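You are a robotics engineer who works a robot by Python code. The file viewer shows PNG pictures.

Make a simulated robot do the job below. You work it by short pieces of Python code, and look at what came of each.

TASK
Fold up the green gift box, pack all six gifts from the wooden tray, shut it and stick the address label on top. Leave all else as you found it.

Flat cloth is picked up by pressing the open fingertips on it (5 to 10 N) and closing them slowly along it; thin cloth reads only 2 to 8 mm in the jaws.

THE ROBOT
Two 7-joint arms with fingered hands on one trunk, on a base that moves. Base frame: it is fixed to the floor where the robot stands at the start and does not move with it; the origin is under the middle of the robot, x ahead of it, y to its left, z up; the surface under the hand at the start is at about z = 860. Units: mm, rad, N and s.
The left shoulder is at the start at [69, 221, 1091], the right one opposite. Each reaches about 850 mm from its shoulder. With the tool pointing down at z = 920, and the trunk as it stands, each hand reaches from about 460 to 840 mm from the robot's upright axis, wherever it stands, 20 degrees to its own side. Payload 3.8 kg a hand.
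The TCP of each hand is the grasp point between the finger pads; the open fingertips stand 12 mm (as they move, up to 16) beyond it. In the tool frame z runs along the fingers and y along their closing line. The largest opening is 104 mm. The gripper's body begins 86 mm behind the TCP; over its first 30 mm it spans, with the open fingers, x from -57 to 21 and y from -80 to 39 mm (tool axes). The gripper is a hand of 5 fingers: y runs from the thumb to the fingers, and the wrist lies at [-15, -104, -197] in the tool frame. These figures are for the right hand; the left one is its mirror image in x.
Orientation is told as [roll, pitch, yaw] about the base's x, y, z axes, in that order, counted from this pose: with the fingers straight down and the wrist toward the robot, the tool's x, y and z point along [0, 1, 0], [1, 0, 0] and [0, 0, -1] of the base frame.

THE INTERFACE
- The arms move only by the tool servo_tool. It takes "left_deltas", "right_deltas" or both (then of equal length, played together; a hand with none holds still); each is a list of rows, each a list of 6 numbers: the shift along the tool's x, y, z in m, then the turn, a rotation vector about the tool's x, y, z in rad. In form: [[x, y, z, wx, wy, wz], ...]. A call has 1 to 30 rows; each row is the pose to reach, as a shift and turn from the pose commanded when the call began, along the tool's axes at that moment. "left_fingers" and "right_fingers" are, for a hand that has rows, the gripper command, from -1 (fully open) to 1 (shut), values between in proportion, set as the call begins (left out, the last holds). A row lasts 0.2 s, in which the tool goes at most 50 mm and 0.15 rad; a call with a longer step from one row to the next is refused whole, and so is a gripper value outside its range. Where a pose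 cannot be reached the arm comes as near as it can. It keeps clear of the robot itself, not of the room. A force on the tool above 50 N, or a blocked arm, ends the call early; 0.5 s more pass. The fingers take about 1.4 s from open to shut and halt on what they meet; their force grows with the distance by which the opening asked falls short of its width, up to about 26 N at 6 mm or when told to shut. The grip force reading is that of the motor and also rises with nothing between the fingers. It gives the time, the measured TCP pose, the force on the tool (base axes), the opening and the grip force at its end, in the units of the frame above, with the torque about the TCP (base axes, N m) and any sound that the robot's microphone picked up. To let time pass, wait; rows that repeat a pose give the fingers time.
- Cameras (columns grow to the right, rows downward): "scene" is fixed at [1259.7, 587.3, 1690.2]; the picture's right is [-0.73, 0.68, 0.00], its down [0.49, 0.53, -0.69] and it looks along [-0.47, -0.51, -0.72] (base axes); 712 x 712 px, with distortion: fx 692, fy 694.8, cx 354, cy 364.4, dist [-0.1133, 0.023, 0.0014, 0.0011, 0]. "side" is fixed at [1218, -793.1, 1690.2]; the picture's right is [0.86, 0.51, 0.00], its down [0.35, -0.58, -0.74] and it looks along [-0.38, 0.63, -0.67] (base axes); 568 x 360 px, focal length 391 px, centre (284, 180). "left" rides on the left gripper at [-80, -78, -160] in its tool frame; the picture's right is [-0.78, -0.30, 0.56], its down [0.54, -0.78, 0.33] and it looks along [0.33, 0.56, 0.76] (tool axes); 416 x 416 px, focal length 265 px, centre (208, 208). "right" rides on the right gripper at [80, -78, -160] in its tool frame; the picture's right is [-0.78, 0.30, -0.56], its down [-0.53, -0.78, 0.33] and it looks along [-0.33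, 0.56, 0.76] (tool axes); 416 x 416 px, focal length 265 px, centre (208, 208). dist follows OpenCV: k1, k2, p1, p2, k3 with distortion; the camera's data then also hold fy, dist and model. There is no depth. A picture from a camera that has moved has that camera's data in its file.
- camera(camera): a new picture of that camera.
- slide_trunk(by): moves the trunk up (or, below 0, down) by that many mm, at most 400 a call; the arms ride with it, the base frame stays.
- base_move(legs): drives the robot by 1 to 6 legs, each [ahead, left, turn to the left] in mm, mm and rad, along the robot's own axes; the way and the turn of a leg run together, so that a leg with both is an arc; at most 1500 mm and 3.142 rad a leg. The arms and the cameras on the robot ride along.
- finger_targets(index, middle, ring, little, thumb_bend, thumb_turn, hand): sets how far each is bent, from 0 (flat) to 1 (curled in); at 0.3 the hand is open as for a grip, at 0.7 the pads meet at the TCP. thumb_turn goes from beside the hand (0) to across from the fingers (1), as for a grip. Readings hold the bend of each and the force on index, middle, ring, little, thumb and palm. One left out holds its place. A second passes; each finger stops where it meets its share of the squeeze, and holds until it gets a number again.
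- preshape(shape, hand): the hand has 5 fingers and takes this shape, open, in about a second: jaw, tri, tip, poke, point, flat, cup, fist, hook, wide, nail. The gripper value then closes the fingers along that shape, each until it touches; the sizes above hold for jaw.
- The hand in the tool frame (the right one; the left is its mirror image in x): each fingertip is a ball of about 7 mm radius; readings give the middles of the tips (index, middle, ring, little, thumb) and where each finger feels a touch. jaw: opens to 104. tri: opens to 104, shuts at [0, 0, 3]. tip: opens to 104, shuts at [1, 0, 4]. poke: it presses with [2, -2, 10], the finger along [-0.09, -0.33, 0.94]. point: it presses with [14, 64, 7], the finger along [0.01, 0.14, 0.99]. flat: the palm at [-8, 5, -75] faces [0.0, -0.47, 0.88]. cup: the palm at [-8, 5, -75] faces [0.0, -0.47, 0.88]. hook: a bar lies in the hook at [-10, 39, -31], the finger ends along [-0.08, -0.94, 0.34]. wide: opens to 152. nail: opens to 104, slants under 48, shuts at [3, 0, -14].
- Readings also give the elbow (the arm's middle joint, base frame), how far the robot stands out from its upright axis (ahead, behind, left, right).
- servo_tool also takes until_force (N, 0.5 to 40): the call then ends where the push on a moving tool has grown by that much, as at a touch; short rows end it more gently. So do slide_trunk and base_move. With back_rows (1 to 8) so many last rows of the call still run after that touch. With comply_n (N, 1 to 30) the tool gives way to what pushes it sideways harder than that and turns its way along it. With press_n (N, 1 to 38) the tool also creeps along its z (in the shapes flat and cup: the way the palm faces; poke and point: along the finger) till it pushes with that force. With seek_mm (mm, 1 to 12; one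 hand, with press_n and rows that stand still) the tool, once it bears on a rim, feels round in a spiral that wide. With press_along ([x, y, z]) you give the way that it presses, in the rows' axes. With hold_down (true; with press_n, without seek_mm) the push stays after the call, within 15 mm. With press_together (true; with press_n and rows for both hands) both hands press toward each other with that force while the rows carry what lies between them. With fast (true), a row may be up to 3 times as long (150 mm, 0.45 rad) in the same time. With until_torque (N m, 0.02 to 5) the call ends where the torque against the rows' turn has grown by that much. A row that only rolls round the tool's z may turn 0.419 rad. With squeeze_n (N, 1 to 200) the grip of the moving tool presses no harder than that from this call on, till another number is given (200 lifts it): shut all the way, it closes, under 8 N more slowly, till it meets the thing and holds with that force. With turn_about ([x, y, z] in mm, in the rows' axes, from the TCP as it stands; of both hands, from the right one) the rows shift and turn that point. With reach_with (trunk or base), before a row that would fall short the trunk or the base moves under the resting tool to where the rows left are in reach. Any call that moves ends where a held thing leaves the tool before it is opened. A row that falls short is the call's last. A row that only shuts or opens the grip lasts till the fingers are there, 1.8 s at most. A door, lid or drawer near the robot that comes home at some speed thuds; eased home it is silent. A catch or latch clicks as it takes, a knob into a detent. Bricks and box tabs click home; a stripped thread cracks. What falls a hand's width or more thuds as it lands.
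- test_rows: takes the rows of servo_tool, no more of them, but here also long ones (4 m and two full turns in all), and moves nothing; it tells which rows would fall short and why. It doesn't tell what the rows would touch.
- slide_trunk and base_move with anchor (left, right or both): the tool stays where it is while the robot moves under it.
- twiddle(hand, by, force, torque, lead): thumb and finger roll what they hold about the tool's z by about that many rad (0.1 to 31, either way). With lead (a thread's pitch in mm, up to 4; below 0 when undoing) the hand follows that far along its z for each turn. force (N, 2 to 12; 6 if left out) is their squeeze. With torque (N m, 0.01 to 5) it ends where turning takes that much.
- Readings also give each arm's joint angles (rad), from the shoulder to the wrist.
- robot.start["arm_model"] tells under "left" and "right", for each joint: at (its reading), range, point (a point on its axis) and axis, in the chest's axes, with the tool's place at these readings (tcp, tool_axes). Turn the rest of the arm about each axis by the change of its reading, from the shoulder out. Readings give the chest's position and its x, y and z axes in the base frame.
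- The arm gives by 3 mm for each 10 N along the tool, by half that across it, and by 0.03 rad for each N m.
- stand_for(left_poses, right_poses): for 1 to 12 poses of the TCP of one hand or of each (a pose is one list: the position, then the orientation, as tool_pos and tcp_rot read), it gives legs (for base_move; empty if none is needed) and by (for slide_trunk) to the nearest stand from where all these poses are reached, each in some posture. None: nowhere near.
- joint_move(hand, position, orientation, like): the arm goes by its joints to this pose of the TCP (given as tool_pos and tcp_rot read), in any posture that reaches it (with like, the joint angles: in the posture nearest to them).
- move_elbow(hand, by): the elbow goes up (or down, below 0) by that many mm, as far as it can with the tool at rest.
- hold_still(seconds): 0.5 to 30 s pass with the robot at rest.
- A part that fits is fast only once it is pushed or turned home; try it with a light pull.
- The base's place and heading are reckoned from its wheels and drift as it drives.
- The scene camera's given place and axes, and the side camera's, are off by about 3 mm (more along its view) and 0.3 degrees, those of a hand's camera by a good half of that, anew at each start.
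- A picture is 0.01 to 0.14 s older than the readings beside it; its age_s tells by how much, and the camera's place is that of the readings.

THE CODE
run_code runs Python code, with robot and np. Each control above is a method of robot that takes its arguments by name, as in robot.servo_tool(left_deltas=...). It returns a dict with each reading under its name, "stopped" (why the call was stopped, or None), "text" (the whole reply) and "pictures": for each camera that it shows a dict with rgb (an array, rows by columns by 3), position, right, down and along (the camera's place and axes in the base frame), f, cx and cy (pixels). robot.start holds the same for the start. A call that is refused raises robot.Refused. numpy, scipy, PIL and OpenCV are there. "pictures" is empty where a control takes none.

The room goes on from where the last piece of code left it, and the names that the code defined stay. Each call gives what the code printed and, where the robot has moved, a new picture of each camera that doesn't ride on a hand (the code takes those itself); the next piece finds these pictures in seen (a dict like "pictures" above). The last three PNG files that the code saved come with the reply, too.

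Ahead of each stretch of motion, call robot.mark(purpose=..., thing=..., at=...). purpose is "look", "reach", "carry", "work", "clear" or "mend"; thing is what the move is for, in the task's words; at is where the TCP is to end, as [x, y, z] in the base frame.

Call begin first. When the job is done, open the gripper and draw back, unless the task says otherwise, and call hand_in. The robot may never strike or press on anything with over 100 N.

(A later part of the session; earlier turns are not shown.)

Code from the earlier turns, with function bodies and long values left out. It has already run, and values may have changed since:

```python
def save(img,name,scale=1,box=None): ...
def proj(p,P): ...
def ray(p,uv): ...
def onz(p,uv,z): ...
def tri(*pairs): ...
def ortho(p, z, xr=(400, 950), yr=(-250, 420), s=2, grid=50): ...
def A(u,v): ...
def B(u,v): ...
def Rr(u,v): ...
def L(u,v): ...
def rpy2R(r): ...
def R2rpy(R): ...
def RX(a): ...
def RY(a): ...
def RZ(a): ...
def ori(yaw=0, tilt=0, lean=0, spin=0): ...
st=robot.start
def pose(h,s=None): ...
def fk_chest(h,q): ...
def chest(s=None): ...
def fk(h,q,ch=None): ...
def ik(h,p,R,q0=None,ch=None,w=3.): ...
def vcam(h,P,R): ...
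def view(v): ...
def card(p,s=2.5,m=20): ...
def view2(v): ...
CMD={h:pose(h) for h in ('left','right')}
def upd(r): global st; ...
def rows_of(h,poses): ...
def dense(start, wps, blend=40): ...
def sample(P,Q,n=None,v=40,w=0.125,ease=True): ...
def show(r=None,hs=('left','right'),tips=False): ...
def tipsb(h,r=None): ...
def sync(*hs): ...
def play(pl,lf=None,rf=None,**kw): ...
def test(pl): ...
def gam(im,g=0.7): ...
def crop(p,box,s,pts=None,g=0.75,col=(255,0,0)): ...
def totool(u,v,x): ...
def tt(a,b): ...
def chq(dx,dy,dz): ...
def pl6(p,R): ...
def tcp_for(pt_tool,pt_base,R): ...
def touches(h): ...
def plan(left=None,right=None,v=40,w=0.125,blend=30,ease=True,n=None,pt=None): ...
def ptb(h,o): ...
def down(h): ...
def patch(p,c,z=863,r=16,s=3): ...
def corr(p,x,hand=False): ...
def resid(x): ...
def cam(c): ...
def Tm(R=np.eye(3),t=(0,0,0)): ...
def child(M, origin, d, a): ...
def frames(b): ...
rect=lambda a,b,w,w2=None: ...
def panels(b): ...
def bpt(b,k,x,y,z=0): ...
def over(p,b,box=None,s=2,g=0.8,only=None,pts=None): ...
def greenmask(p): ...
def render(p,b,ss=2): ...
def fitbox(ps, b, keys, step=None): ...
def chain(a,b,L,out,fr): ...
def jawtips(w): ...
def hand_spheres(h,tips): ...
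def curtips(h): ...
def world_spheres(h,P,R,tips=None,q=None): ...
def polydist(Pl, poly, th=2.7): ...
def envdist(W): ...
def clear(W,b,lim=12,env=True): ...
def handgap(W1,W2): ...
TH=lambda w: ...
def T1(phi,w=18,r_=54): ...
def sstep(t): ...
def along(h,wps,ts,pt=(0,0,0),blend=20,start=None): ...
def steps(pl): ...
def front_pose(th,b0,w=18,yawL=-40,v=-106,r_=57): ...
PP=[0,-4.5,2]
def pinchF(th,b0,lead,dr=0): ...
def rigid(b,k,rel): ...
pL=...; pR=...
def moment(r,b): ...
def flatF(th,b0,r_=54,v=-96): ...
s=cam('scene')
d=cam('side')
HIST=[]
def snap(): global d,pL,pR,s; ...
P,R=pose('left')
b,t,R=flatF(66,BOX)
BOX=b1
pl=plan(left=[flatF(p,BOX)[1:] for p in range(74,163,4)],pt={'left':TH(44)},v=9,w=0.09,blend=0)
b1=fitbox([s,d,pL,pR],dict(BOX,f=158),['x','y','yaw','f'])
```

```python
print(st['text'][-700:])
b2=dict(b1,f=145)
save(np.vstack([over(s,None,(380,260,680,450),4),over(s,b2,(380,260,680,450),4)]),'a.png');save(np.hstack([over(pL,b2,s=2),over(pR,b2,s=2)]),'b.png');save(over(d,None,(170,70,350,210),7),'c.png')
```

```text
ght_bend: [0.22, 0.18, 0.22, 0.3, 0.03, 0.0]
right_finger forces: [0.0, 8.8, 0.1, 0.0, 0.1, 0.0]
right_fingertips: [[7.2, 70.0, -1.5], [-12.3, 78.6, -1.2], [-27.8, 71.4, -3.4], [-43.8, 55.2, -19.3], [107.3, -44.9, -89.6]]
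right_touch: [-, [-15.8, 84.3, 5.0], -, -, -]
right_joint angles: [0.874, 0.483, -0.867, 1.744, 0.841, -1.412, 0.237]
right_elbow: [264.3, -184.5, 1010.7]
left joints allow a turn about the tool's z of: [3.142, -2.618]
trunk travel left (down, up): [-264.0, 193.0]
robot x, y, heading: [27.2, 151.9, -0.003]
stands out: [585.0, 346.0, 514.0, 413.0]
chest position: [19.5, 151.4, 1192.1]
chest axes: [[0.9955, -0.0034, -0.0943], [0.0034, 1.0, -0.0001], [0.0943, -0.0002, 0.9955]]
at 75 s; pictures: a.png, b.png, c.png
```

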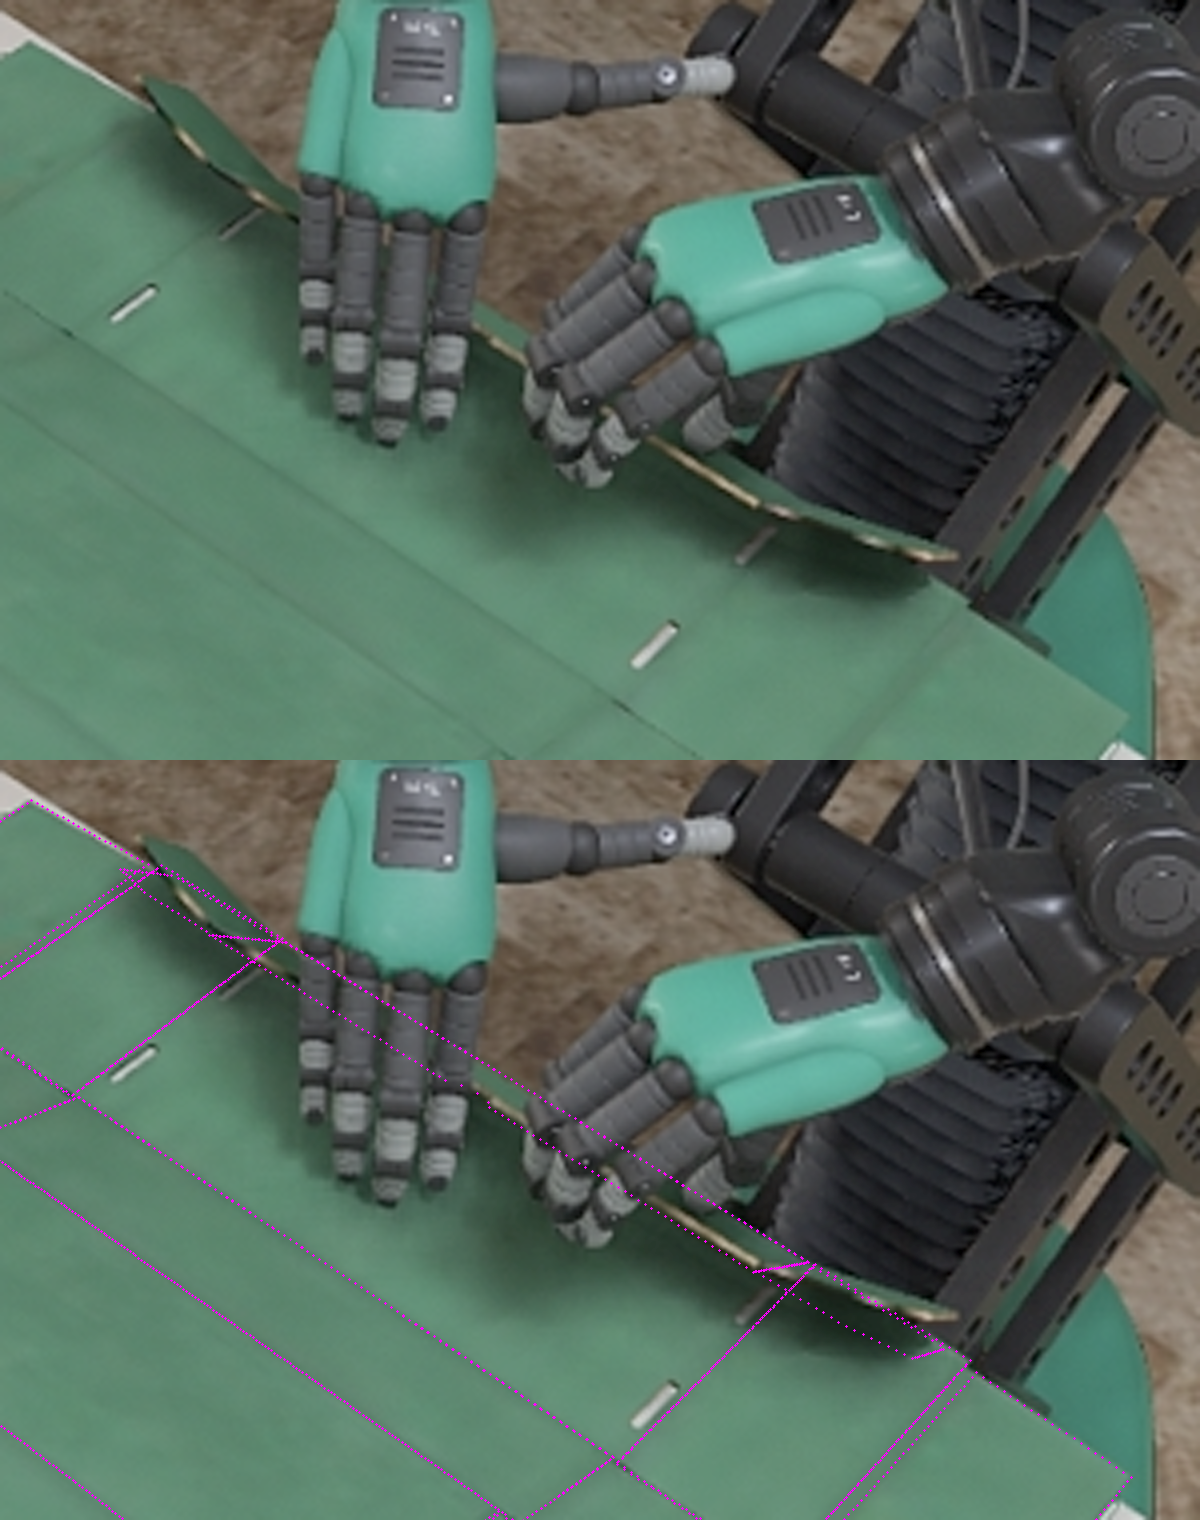

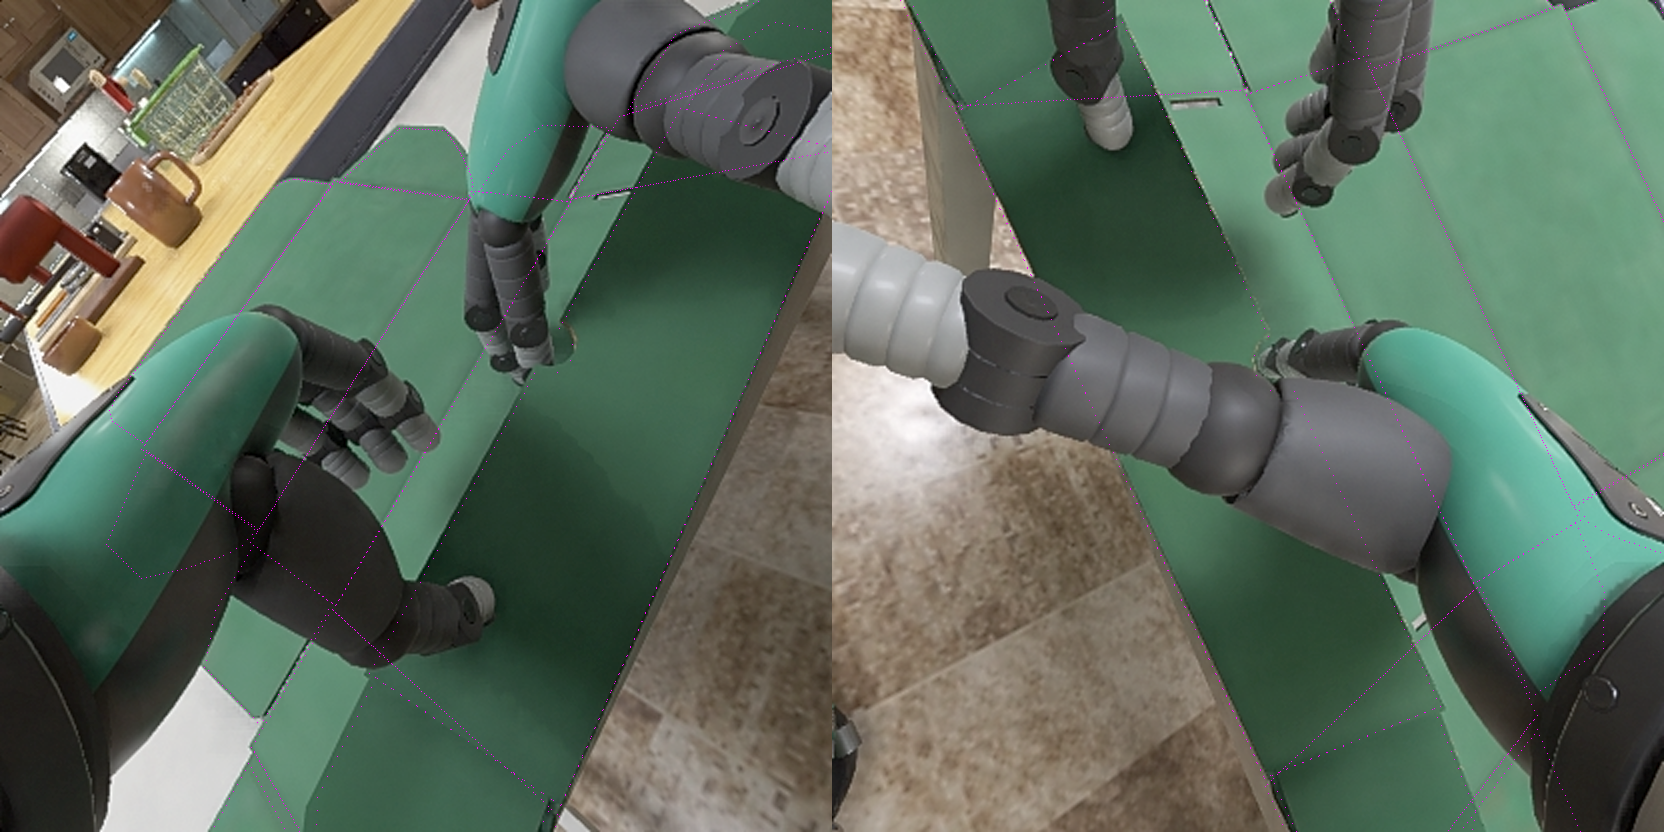

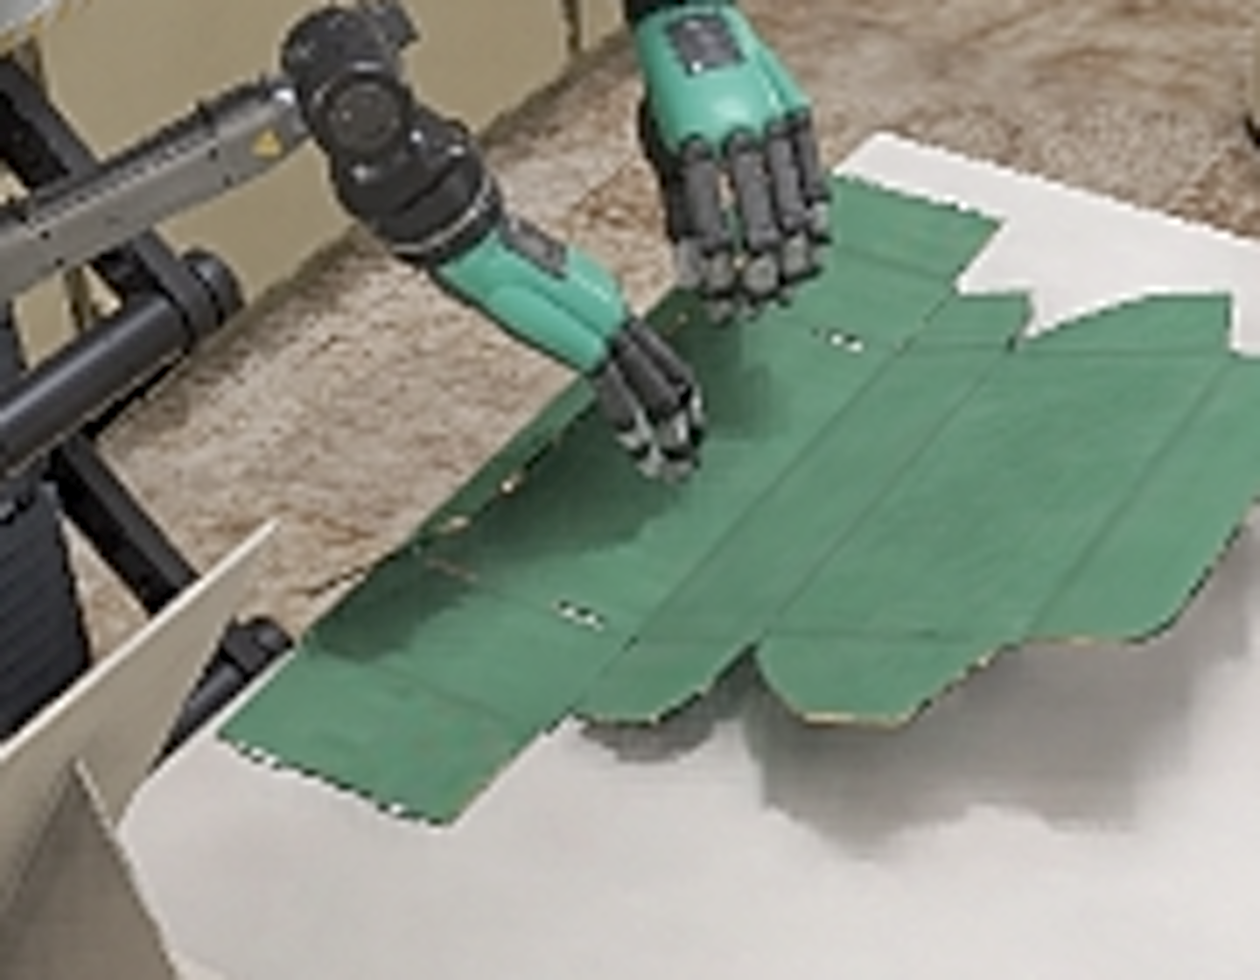

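```python
wps=[flatF(p,BOX)[1:] for p in range(150,100,-6)]+[(bpt(dict(BOX,f=p),'front',rr,-96,-11),ori(-36,2)) for p,rr in((95,57),(86,62),(78,70),(74,84))]
pl=plan(left=wps,pt={'left':TH(44)},v=13,w=0.1,blend=0);steps(pl)
r=play(pl);show(tips=True)
snap();b1=fitbox([s,d,pR],dict(BOX,f=82),['x','y','yaw','f','fl','fr'])
save(over(s,b1,(260,200,700,550),3),'a.png');save(np.hstack([over(pL,b1,s=2),over(pR,b1,s=2)]),'b.png')
```

```text
left max step 12.5 0.068
t 77.3 stopped None | sound []
  left pos [474.5, 230.1, 948.1] rot [-0.004, -0.035, -0.632] F [-0.6, 0.0, -0.9] w 45.7 ff [0.0, 0.0, 0.0, 0.0, 0.1, 0.0] q [ 1.18  0.97 -1.21  2.19  0.96 -1.1   0.6 ] elb [ 235.  595. 1111.]
    bend [0.53, 0.52, 0.52, 0.52, 0.53, 1.0] tips(base) [[495.2, 207.2, 944.4], [505.4, 220.6, 945.2], [515.5, 234.4, 949.4], [525.6, 245.3, 961.0], [449.1, 248.5, 943.6]]
  right pos [519.8, 109.8, 883.2] rot [0.046, 0.168, 0.674] F [2.3, 0.0, 11.7] w 160.7 ff [0.1, 11.5, 0.0, 0.0, 0.1, 0.1] q [ 0.87  0.48 -0.87  1.75  0.84 -1.41  0.24] elb [ 269. -188. 1008.]
    bend [0.22, 0.2, 0.22, 0.3, 0.02, 0.0] tips(base) [[569.5, 158.6, 873.3], [588.0, 146.3, 870.1], [592.5, 132.1, 873.3], [592.4, 110.7, 891.0], [433.2, 172.6, 983.8]]
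{'x': 564.6, 'y': 155.0, 'yaw': 0.4, 'f': 77.0, 'fl': 5.3, 'fr': 1.9} 12348
at 77 s; pictures: scene, side, a.png, b.png
```

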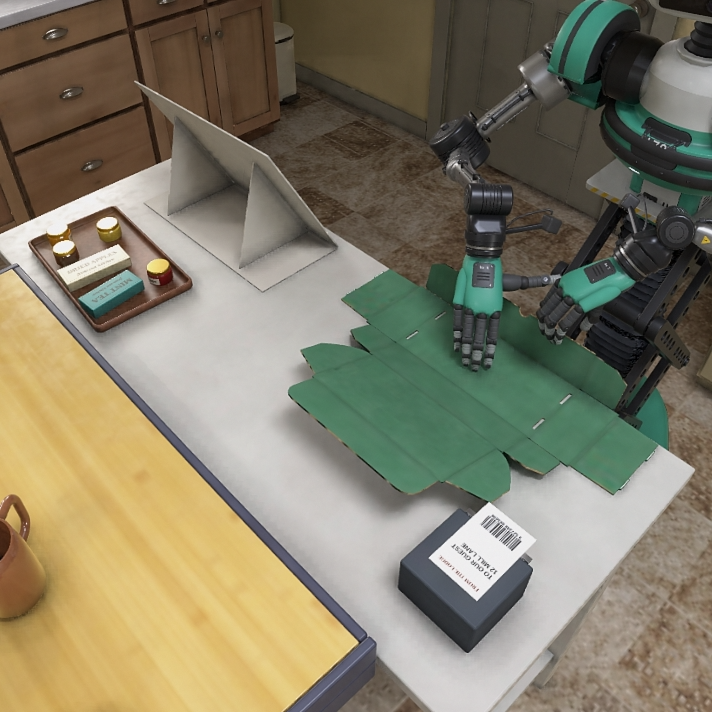

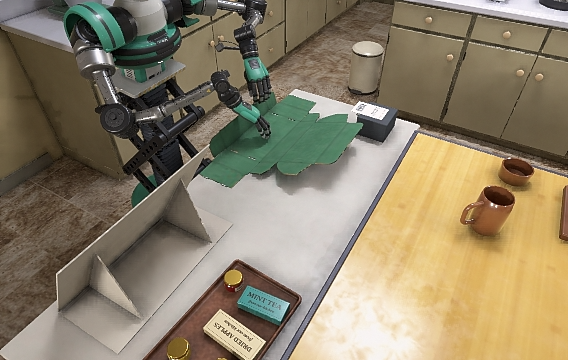

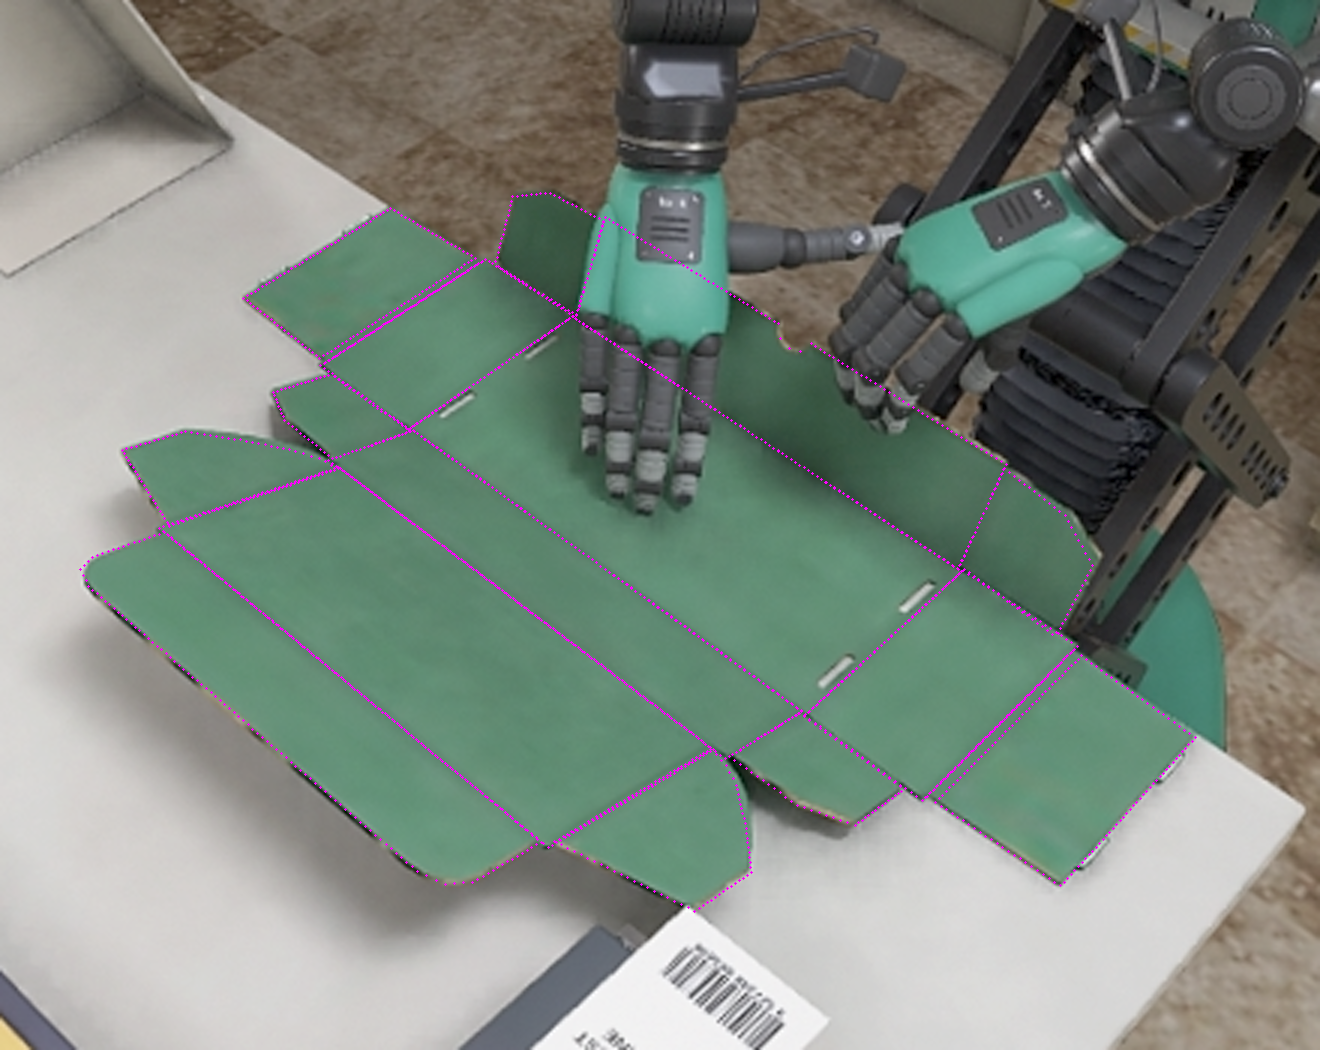

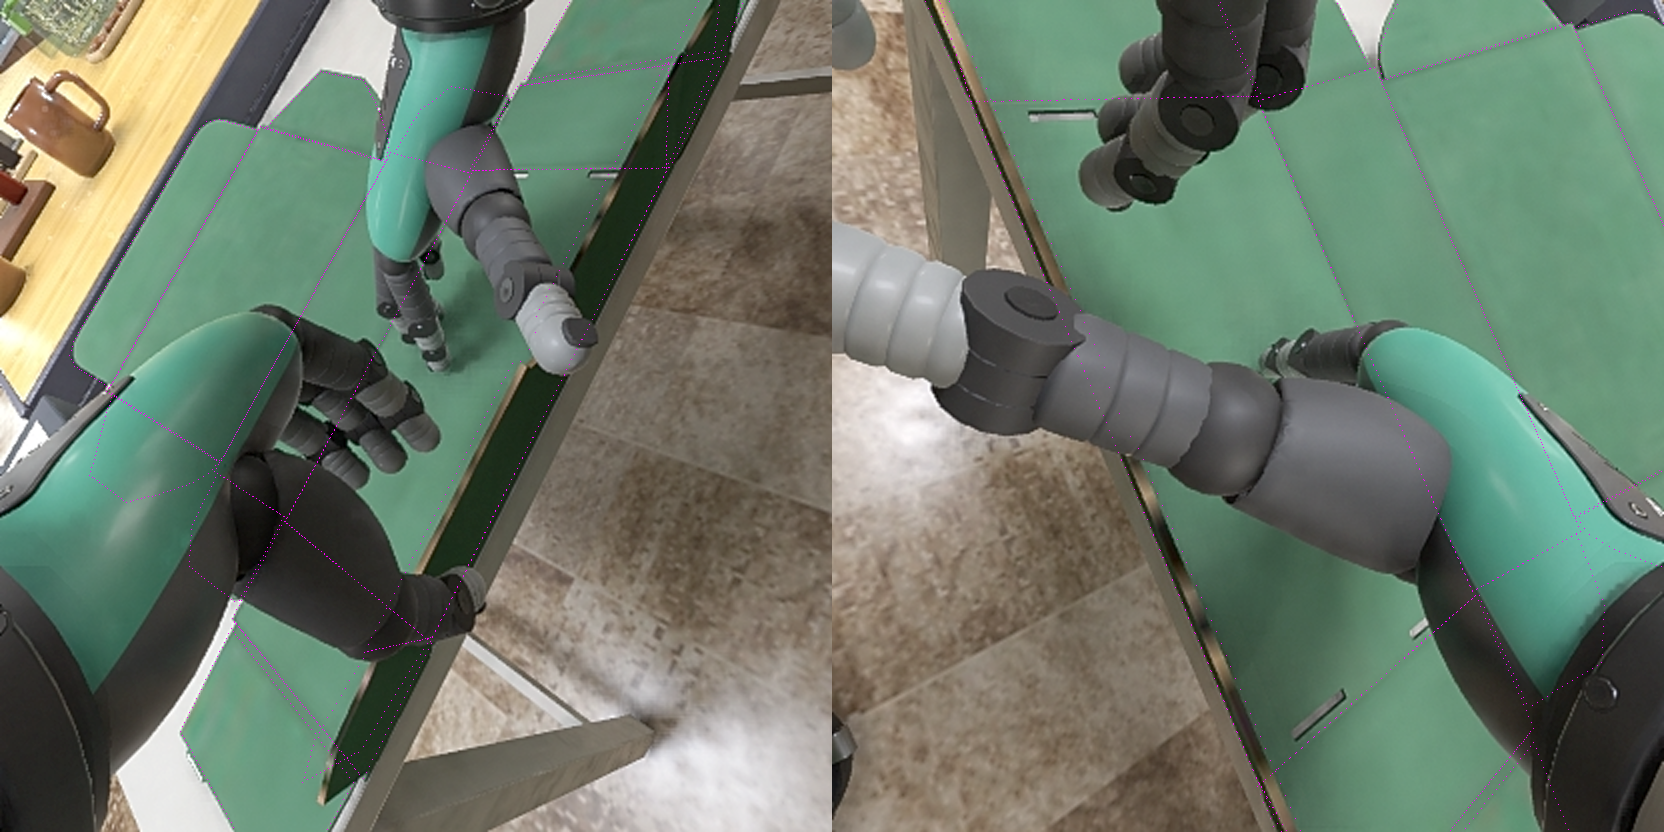

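```python
BOX=dict(b1,fl=0,fr=0)
IT=lambda w:np.array([2.5,7+w/2,4.2])   # between left index and middle tips
for w,tilt,yaw,xt in [(62,12,-8,550),(62,18,-8,548),(70,15,-8,552),(56,20,-8,540)]:
    RLh=ori(yaw,tilt);PLh=tcp_for(IT(w),[xt,228,870.5],RLh);q,e,_,m=ik('left',PLh,RLh);WL=world_spheres('left',PLh,RLh,jawtips(w),q)
    print(w,tilt,xt,round(e),round(m,2),clear(WL,BOX,6),'|',[(th,' '.join(x for x in clear(WL,dict(BOX,b=th,lid=3),6,False).split() if 'lid' in x or 'tuck' in x or 'back' in x)) for th in (125,132,139)])
hook=np.array([[6,0,0],[-11,0,1],[-27,1,-3],[-42,3,-15],[107,-45,-89.]]);HT=[-2.5,0,0.5]
def lidpose(th,b0):
    b=dict(b0,b=th);R=ori(np.interp(th,[19,70],[-12,5]),np.interp(th,[19,60,90,135],[17,8,15,42]),np.interp(th,[19,90],[0,12]))
    return b,bpt(b,'wr',28,np.interp(th,[19,50,90],[124,112,104]),-11),R
for th in (19,35,50,70,90,110,135):
    b,t,R=lidpose(th,BOX);P=tcp_for(HT,t,R);q,e,_,m=ik('right',P,R);WR=world_spheres('right',P,R,hook,q)
    print(th,t.round(),round(e),round(m,2),clear(WR,b,10),'gap',handgap(WR,WL))
```

```text
62 12 550 0 0.38 idx-base:1 mid-base:1 mid-table:3 idx-table:4 thumb-front:4 ring-base:5 | [(125, ''), (132, 'palm-lid:5'), (139, 'palm-lid:-11 mid-lid:-8 ring-lid:-7 idx-lid:-5 wrist-tuck:-5 lit-lid:1')]
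62 18 548 0 0.35 idx-base:1 mid-base:1 mid-table:3 idx-table:4 palm-front:4 ring-base:5 | [(125, ''), (132, ''), (139, 'palm-lid:-3 mid-lid:0 ring-lid:1 idx-lid:4 lit-lid:6')]
70 15 552 0 0.36 idx-base:1 mid-base:1 mid-table:3 idx-table:4 ring-base:5 | [(125, ''), (132, ''), (139, 'palm-lid:-6 mid-lid:-3 ring-lid:-1 idx-lid:1 lit-lid:3')]
56 20 540 0 0.33 idx-base:1 mid-base:1 palm-front:1 mid-table:3 idx-table:4 ring-base:5 | [(125, ''), (132, ''), (139, 'palm-lid:2 mid-lid:5')]
19 [823.   0. 917.] 0 0.3 idx-wr:4 mid-wr:5 ring-wr:5 gap 173
35 [796.   0. 963.] 0 0.6 idx-wr:2 mid-wr:2 ring-wr:3 gap 219
50 [760.  -0. 997.] 0 0.71 idx-wr:1 mid-wr:2 ring-wr:2 gap 247
70 [ 706.   -1. 1028.] 0 0.74 idx-wr:1 mid-wr:3 ring-wr:4 gap 236
90 [ 645.   -1. 1038.] 0 0.7 idx-wr:1 mid-wr:3 ring-wr:4 lit-wr:8 gap 220
110 [ 585.   -1. 1031.] 0 0.32 idx-wr:2 mid-wr:2 ring-wr:2 lit-wr:7 gap 171
135 [518.  -2. 994.] 0 0.07 mid-wr:1 ring-wr:1 idx-wr:3 lit-wr:7 gap 87
at 77 s; pictures: none, as the robot has not moved
```

```python
def cmdoff(h):
    r=robot.test_rows(**{h+'_deltas':[[0,0,0,0,0,0]]});import re
    T=np.array(eval(r['text'].split('(base frame):')[1].strip().split('\n')[0]));return (T-tipsb(h)).mean(0)
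def resync(h):
    o=cmdoff(h);P,R=pose(h);CMD[h]=(P+o,R);return o.round(1)
print(resync('right'),resync('left'))
RLh=ori(-8,18);PLh=tcp_for(IT(64),[548,228,875],RLh)
b,t,R=lidpose(19,BOX);Rw=ori(-14,17);Pw=tcp_for(HT,t+[4,0,45],Rw)
N=13;ts=sstep(np.arange(1,N+1)/N);P,R=CMD['right']
pl={'right':along('right',[(P+[8,-10,45],R),([690,30,975],ori(8,5)),(Pw,Rw)],ts,blend=35),'left':along('left',[(PLh+[-12,0,55],ori(-14,12)),(PLh,RLh)],sstep((np.arange(1,N+1)-3)/(N-3)),blend=25)};steps(pl)
for i in range(0,N,2):
    WR=world_spheres('right',*pl['right'][i]);WL=world_spheres('left',*pl['left'][i],jawtips(62));print(i,handgap(WR,WL),clear(WR,BOX,6),'|',clear(WL,BOX,5))
r=test(pl)
```

```text
[-2.1 -0.7 -8.7] [ 0.2  0.8 -1.9]
right max step 42.3 0.134
left max step 20.1 0.088
0 50 mid-base:-2 idx-base:1 mid-table:1 ring-base:1 idx-table:4 ring-table:4 | 
2 40  | 
4 44  | 
6 113  | 
8 174  | 
10 218  | 
12 240  | mid-base:5
13 rows: right hand would fall short: row 13 (row 13: the arm is stretched; short by 5.0 mm and 0.017 rad; the last pose is in reach with the trunk moved by -150.0 mm; with reach_with the robot looks for a place from which the rows are in reach)
left fingertips at the last pose, as now bent (base frame): [[538.0, 221.0, 873.0], [541.0, 238.0, 873.0], [543.0, 255.0, 877.0], [543.0, 270.0, 889.0], [481.0, 235.0, 855.0]]
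right fingertips at the last pose, as now bent (base frame): [[896.0, -5.0, 976.0], [899.0, -26.0, 977.0], [888.0, -39.0, 979.0], [867.0, -50.0, 990.0], [791.0, 126.0, 1028.0]]
at 77 s; pictures: scene, side
```

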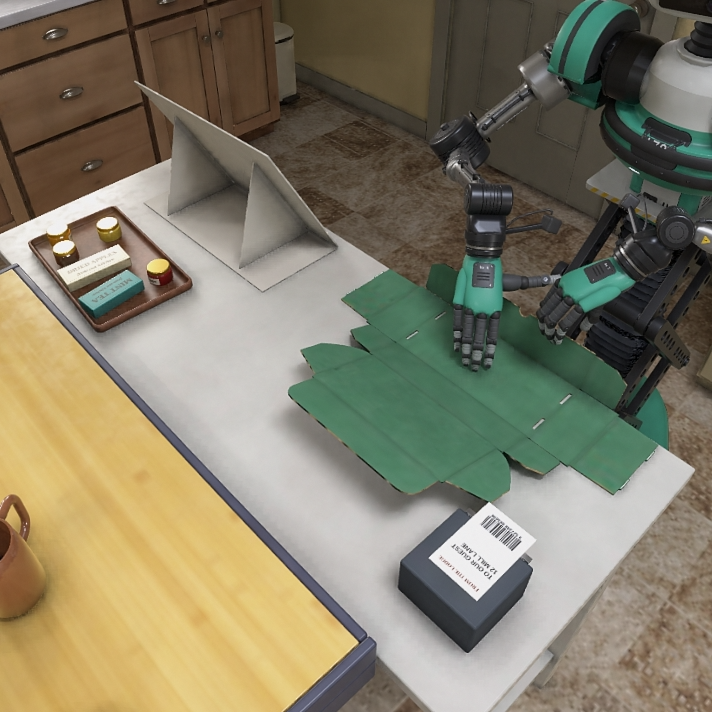

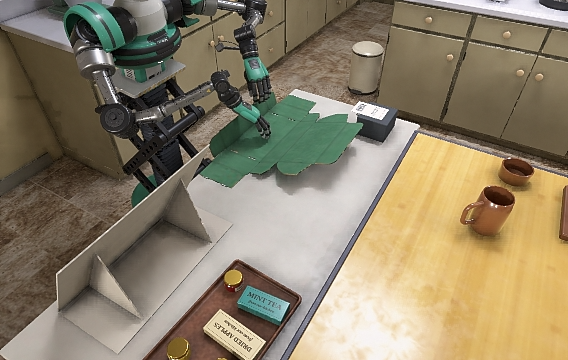

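```python
Pw2=Pw+[-45,0,6];PLh=tcp_for(IT(64),[548,228,877],RLh)
pl={'right':along('right',[(P+[8,-10,45],R),([670,30,975],ori(8,5)),(Pw2,Rw)],ts,blend=35),'left':along('left',[(PLh+[-12,0,55],ori(-14,12)),(PLh,RLh)],sstep((np.arange(1,N+1)-3)/(N-3)),blend=25)}
robot.mark(purpose='reach',thing='green gift box',at=list(map(float,Pw)))
r=play(pl,lf=-0.22);show(tips=True)
r=upd(robot.finger_targets(hand='right',index=0.78,middle=0.78,ring=0.78,little=0.85))
r=upd(robot.base_move(legs=[[45,0,0]],anchor='left'));print(r['stopped'],r['robot x, y, heading']);show(tips=True);print(r['right_fingertips']);sync()
snap();BOX=fitbox([s,d,pR],BOX,['x','y','yaw','b'])
save(over(s,BOX,(240,200,700,550),3),'a.png');save(np.hstack([over(pL,BOX,s=2),over(pR,BOX,s=2)]),'b.png')
```

```text
t 80.4 stopped None | sound []
  left pos [508.7, 232.0, 869.5] rot [0.002, -0.316, -0.143] F [0.1, -0.4, -0.6] w 62.2 ff [0.0, 0.1, 0.0, 0.0, 0.1, 0.1] q [ 0.9   0.84 -1.31  2.15  0.07 -1.19  1.3 ] elb [ 228.  574. 1044.]
    bend [0.46, 0.46, 0.46, 0.46, 0.46, 1.0] tips(base) [[546.0, 221.5, 878.1], [547.3, 238.3, 877.5], [549.3, 254.3, 881.5], [548.8, 268.9, 894.5], [472.4, 237.2, 853.7]]
  right pos [785.2, 3.8, 965.0] rot [-0.028, -0.268, -0.236] F [0.1, 0.7, -0.4] w 160.7 ff [0.1, 0.1, 0.0, 0.1, 0.0, 0.0] q [ 1.23  0.18 -0.82  0.92  0.17 -1.1   0.81] elb [ 336. -101. 1085.]
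    bend [0.22, 0.26, 0.22, 0.3, 0.02, 0.0] tips(base) [[852.2, -4.9, 984.8], [844.7, -22.2, 978.1], [844.6, -39.0, 987.9], [821.6, -49.4, 999.4], [746.5, 126.0, 1036.6]]
None [73.3, 150.9, -0.005]
t 83.8 stopped None | sound []
  left pos [508.5, 232.1, 869.9] rot [0.002, -0.316, -0.143] F [0.4, 0.4, 0.6] w 62.2 ff [0.1, 0.1, 0.0, 0.1, 0.1, 0.1] q [ 0.85  0.9  -1.35  2.29 -0.01 -1.27  1.35] elb [ 255.  585. 1049.]
    bend [0.46, 0.46, 0.46, 0.46, 0.46, 1.0] tips(base) [[545.8, 221.6, 878.5], [547.1, 238.4, 877.9], [549.1, 254.4, 881.9], [548.6, 269.0, 894.9], [472.2, 237.3, 854.1]]
  right pos [829.3, 3.6, 963.5] rot [-0.027, -0.27, -0.234] F [-0.7, -0.3, 0.3] w 120.0 ff [0.1, 0.0, 0.1, 0.0, 0.0, 0.0] q [ 1.23  0.18 -0.82  0.92  0.17 -1.1   0.81] elb [ 377. -106. 1082.]
    bend [0.78, 0.78, 0.78, 0.64, 0.02, 0.0] tips(base) [[820.0, 11.5, 969.6], [817.3, -3.0, 973.3], [810.4, -17.6, 975.9], [828.9, -38.7, 976.9], [790.1, 125.7, 1035.1]]
[[5.3, -8.9, -8.9], [-9.5, -7.2, -11.9], [-25.4, -9.7, -14.9], [-41.5, 12.7, -9.3], [107.3, -44.9, -89.6]]
{'x': 558.5, 'y': 151.6, 'yaw': 0.7, 'b': 11.6} 5582
at 84 s; pictures: scene, side, a.png, b.png
```

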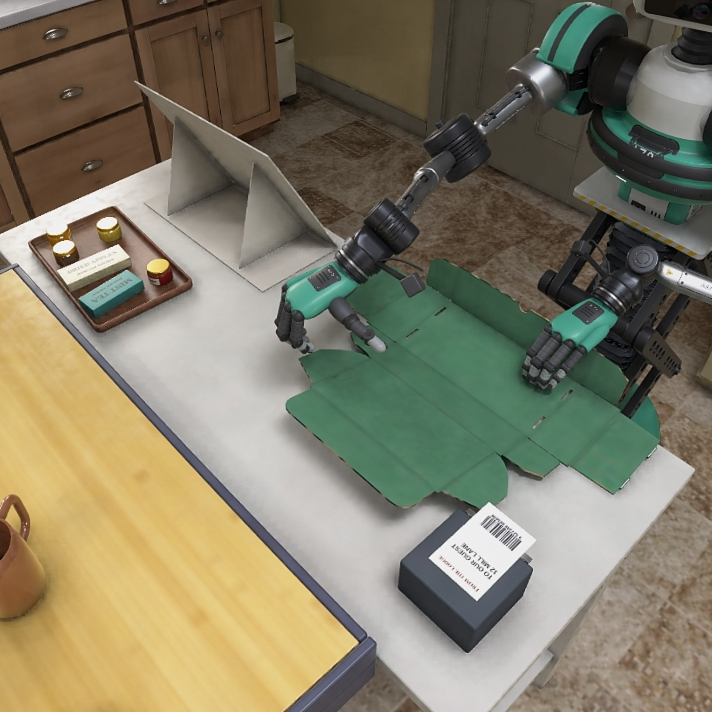

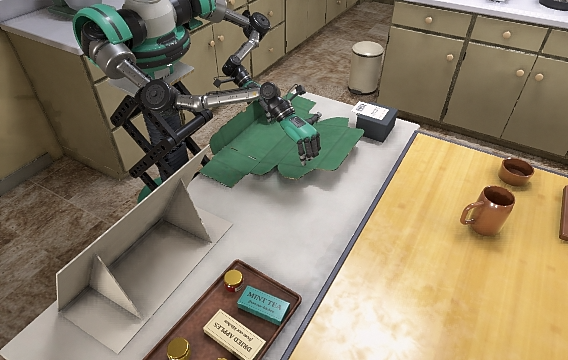

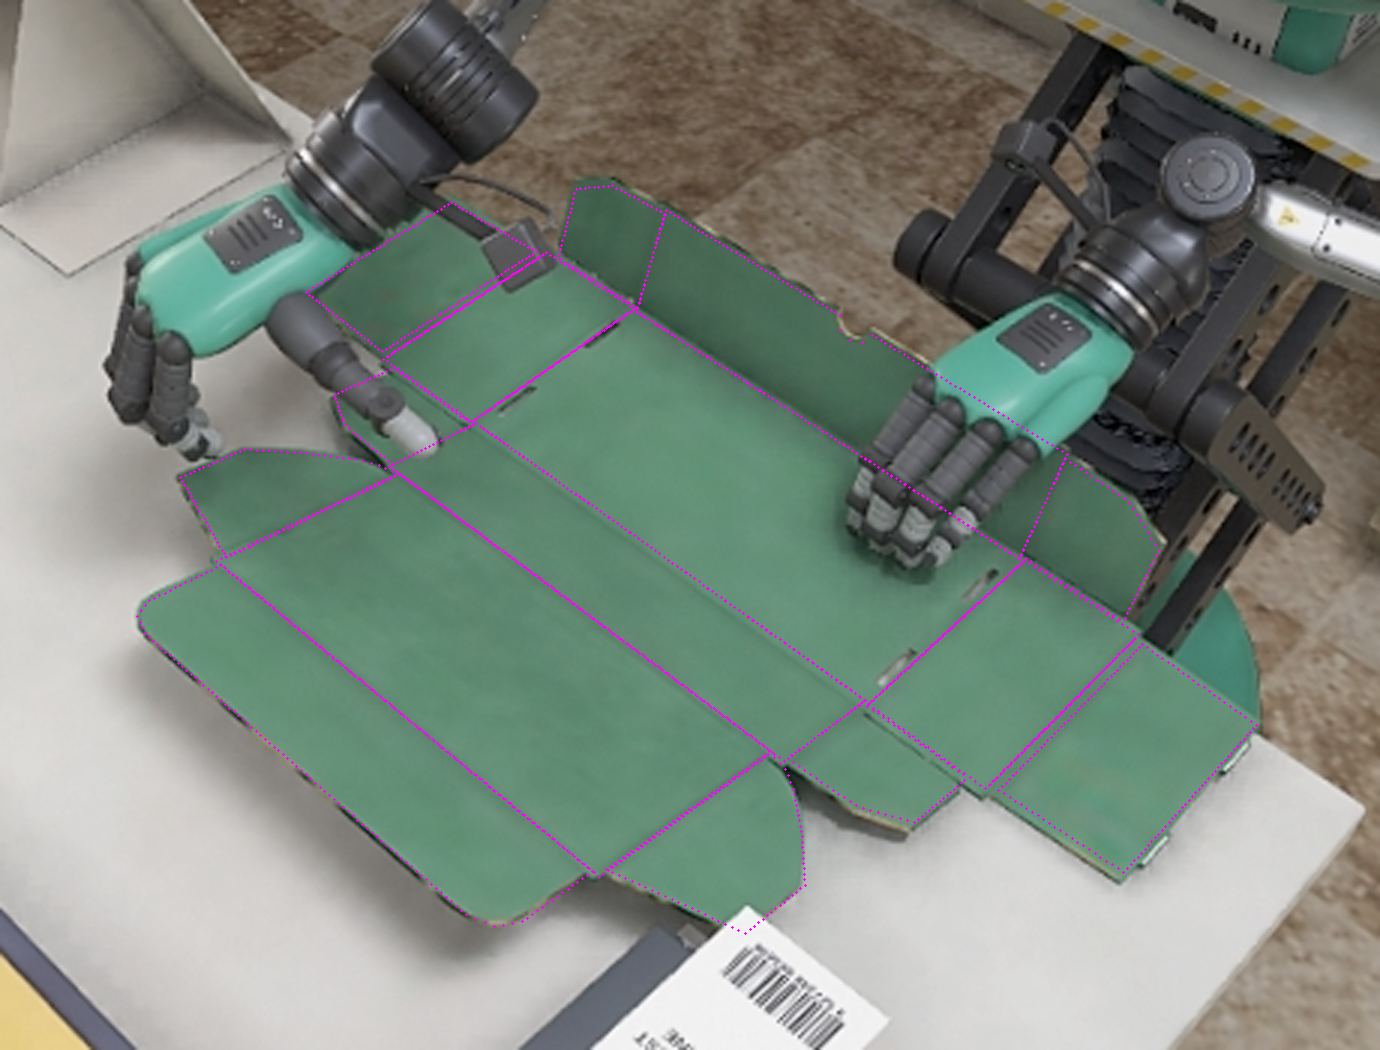

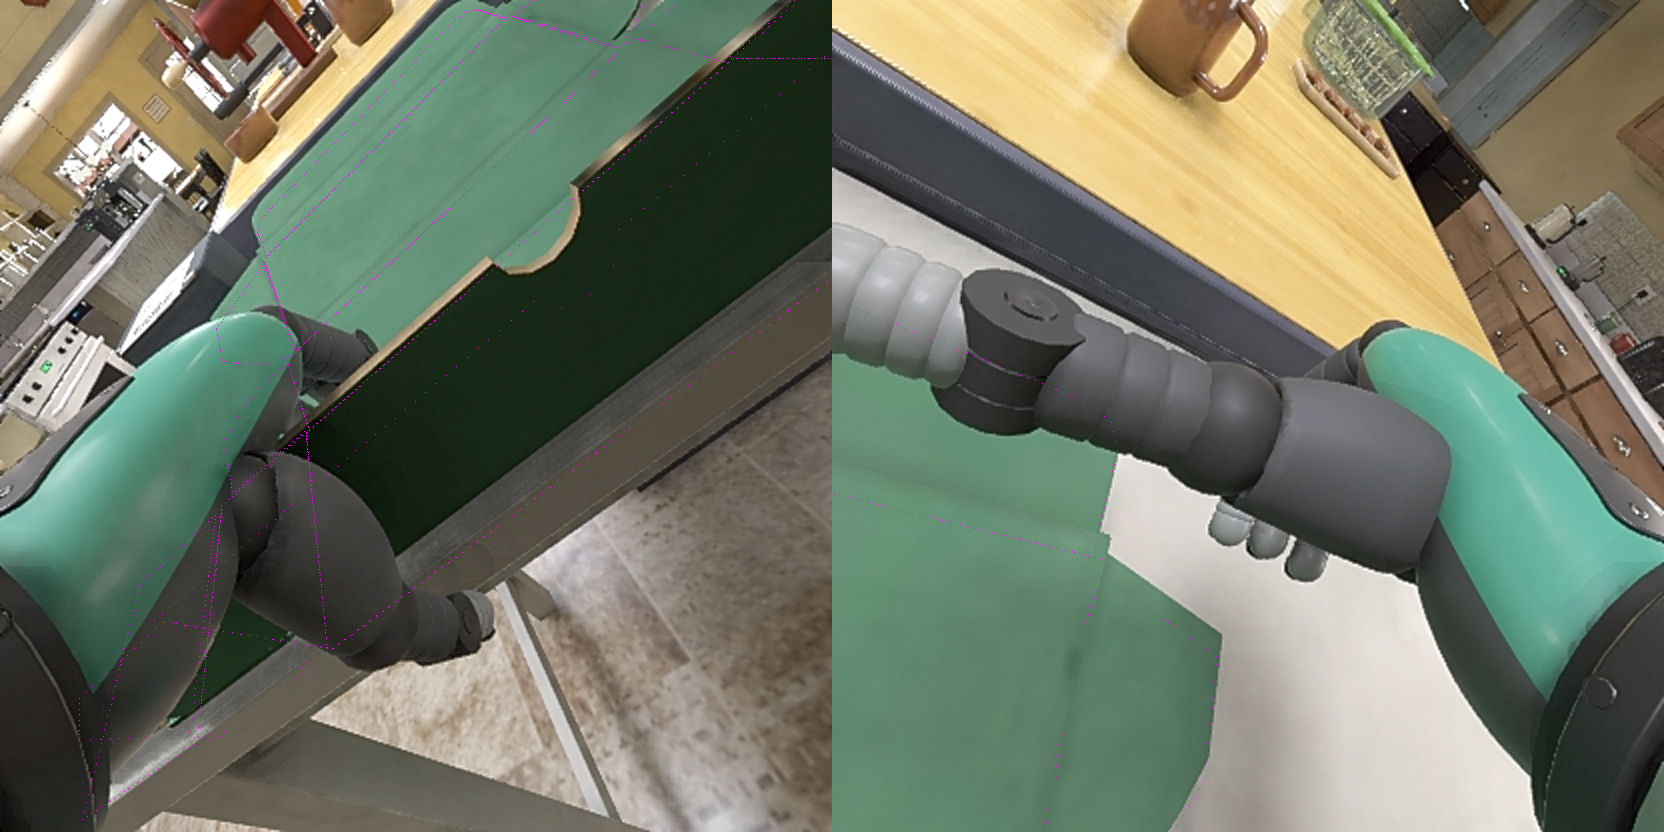

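```python
P,R=CMD['left']
robot.mark(purpose='work',thing='green gift box',at=list(map(float,P+[0,0,-8])))
r=play({'left':[(P+[0,0,-4],R)]+[(P+[0,0,-7],R)]*4},press_n=16,press_along=down('left'));show(tips=True);touches('left');print(r['right_fingertips'])
snap();BOX=fitbox([s,d,pR],dict(BOX,x=563,y=154,b=19),['x','y','yaw','b'])
save(over(s,BOX,(240,200,700,550),3),'a.png');save(np.hstack([over(pL,BOX,s=2),over(pR,BOX,s=2)]),'b.png')
HT=(curtips('right')[0]+curtips('right')[1])/2;print(HT)
def lidpose(th,b0):
    b=dict(b0,b=th);R=ori(np.interp(th,[19,70],[-14,3]),np.interp(th,[19,45,90,135],[12,14,32,52]),np.interp(th,[19,90],[0,8]))
    return b,bpt(b,'wr',26,np.interp(th,[19,50,90],[112,108,104]),-11),R
WL=world_spheres('left',*pose('left'),q=st['left_joint angles'])
for th in (19,35,50,70,90,110,125,135):
    b,t,R=lidpose(th,BOX);P=tcp_for(HT,t,R);q,e,_,m=ik('right',P,R);WR=world_spheres('right',P,R,None,q)
    print(th,t.round(),round(e),round(m,2),clear(WR,b,10),'gap',handgap(WR,WL),'| L',clear(WL,dict(b,lid=3),0))
```

```text
t 85.3 stopped None | sound []
  left pos [508.2, 231.5, 860.7] rot [0.006, -0.347, -0.142] F [-4.4, 3.2, 17.9] w 63.6 ff [0.2, 17.3, 0.1, 0.0, 0.0, 0.0] q [ 0.82  0.89 -1.36  2.27 -0.09 -1.25  1.38] elb [ 252.  578. 1038.]
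    bend [0.46, 0.46, 0.46, 0.46, 0.45, 1.0] tips(base) [[544.4, 220.5, 869.4], [547.2, 236.5, 871.5], [548.3, 253.9, 874.0], [547.4, 268.5, 886.9], [472.4, 236.6, 843.8]]
  right pos [826.9, 3.7, 965.9] rot [-0.027, -0.272, -0.234] F [-0.4, 0.6, -0.2] w 120.0 ff [0.0, 0.0, 0.1, 0.1, 0.1, 0.0] q [ 1.23  0.18 -0.82  0.92  0.17 -1.1   0.81] elb [ 377. -102. 1084.]
    bend [0.78, 0.78, 0.78, 0.64, 0.02, 0.0] tips(base) [[817.6, 11.6, 971.9], [814.9, -2.9, 975.7], [807.9, -17.5, 978.3], [825.6, -37.6, 979.3], [787.6, 125.8, 1037.3]]
touch raw [None, [9.0, 39.3, 11.6], None, None, None]
  finger 1 base [550.  234.7 863.2] from tip (tool) [-1.5  0.   8.8] d 8.9
[[5.3, -8.9, -8.9], [-9.5, -7.2, -11.9], [-25.4, -9.7, -14.9], [-40.8, 11.6, -9.6], [107.3, -44.9, -89.6]]
{'x': 561.1, 'y': 152.8, 'yaw': 0.7, 'b': 17.6} 6822
[ -2.1   -8.05 -10.4 ]
19 [809.   1. 913.] 0 0.55 ring-wr:-5 mid-wr:0 idx-wr:2 gap 199 | L idx-base:0
35 [786.   1. 959.] 0 0.68 ring-wr:-5 mid-wr:0 idx-wr:3 gap 231 | L idx-base:0
50 [755.   1. 994.] 0 0.73 ring-wr:-3 mid-wr:1 idx-wr:3 gap 232 | L idx-base:0
70 [ 702.    0. 1026.] 0 0.7 ring-wr:-1 idx-wr:2 mid-wr:2 gap 208 | L idx-base:0
90 [ 642.   -1. 1038.] 0 0.39 ring-wr:-1 idx-wr:2 mid-wr:2 gap 184 | L idx-base:0
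110 [ 582.   -1. 1031.] 0 0.14 ring-wr:-2 idx-wr:2 mid-wr:2 gap 130 | L idx-base:0
125 [ 540.   -2. 1012.] 0 0.03 ring-wr:-2 idx-wr:2 mid-wr:2 gap 94 | L idx-base:0
135 [516.  -2. 994.] 0 0.01 ring-wr:-2 idx-wr:2 mid-wr:2 gap 73 | L idx-base:0
at 85 s; pictures: scene, side, a.png, b.png
```

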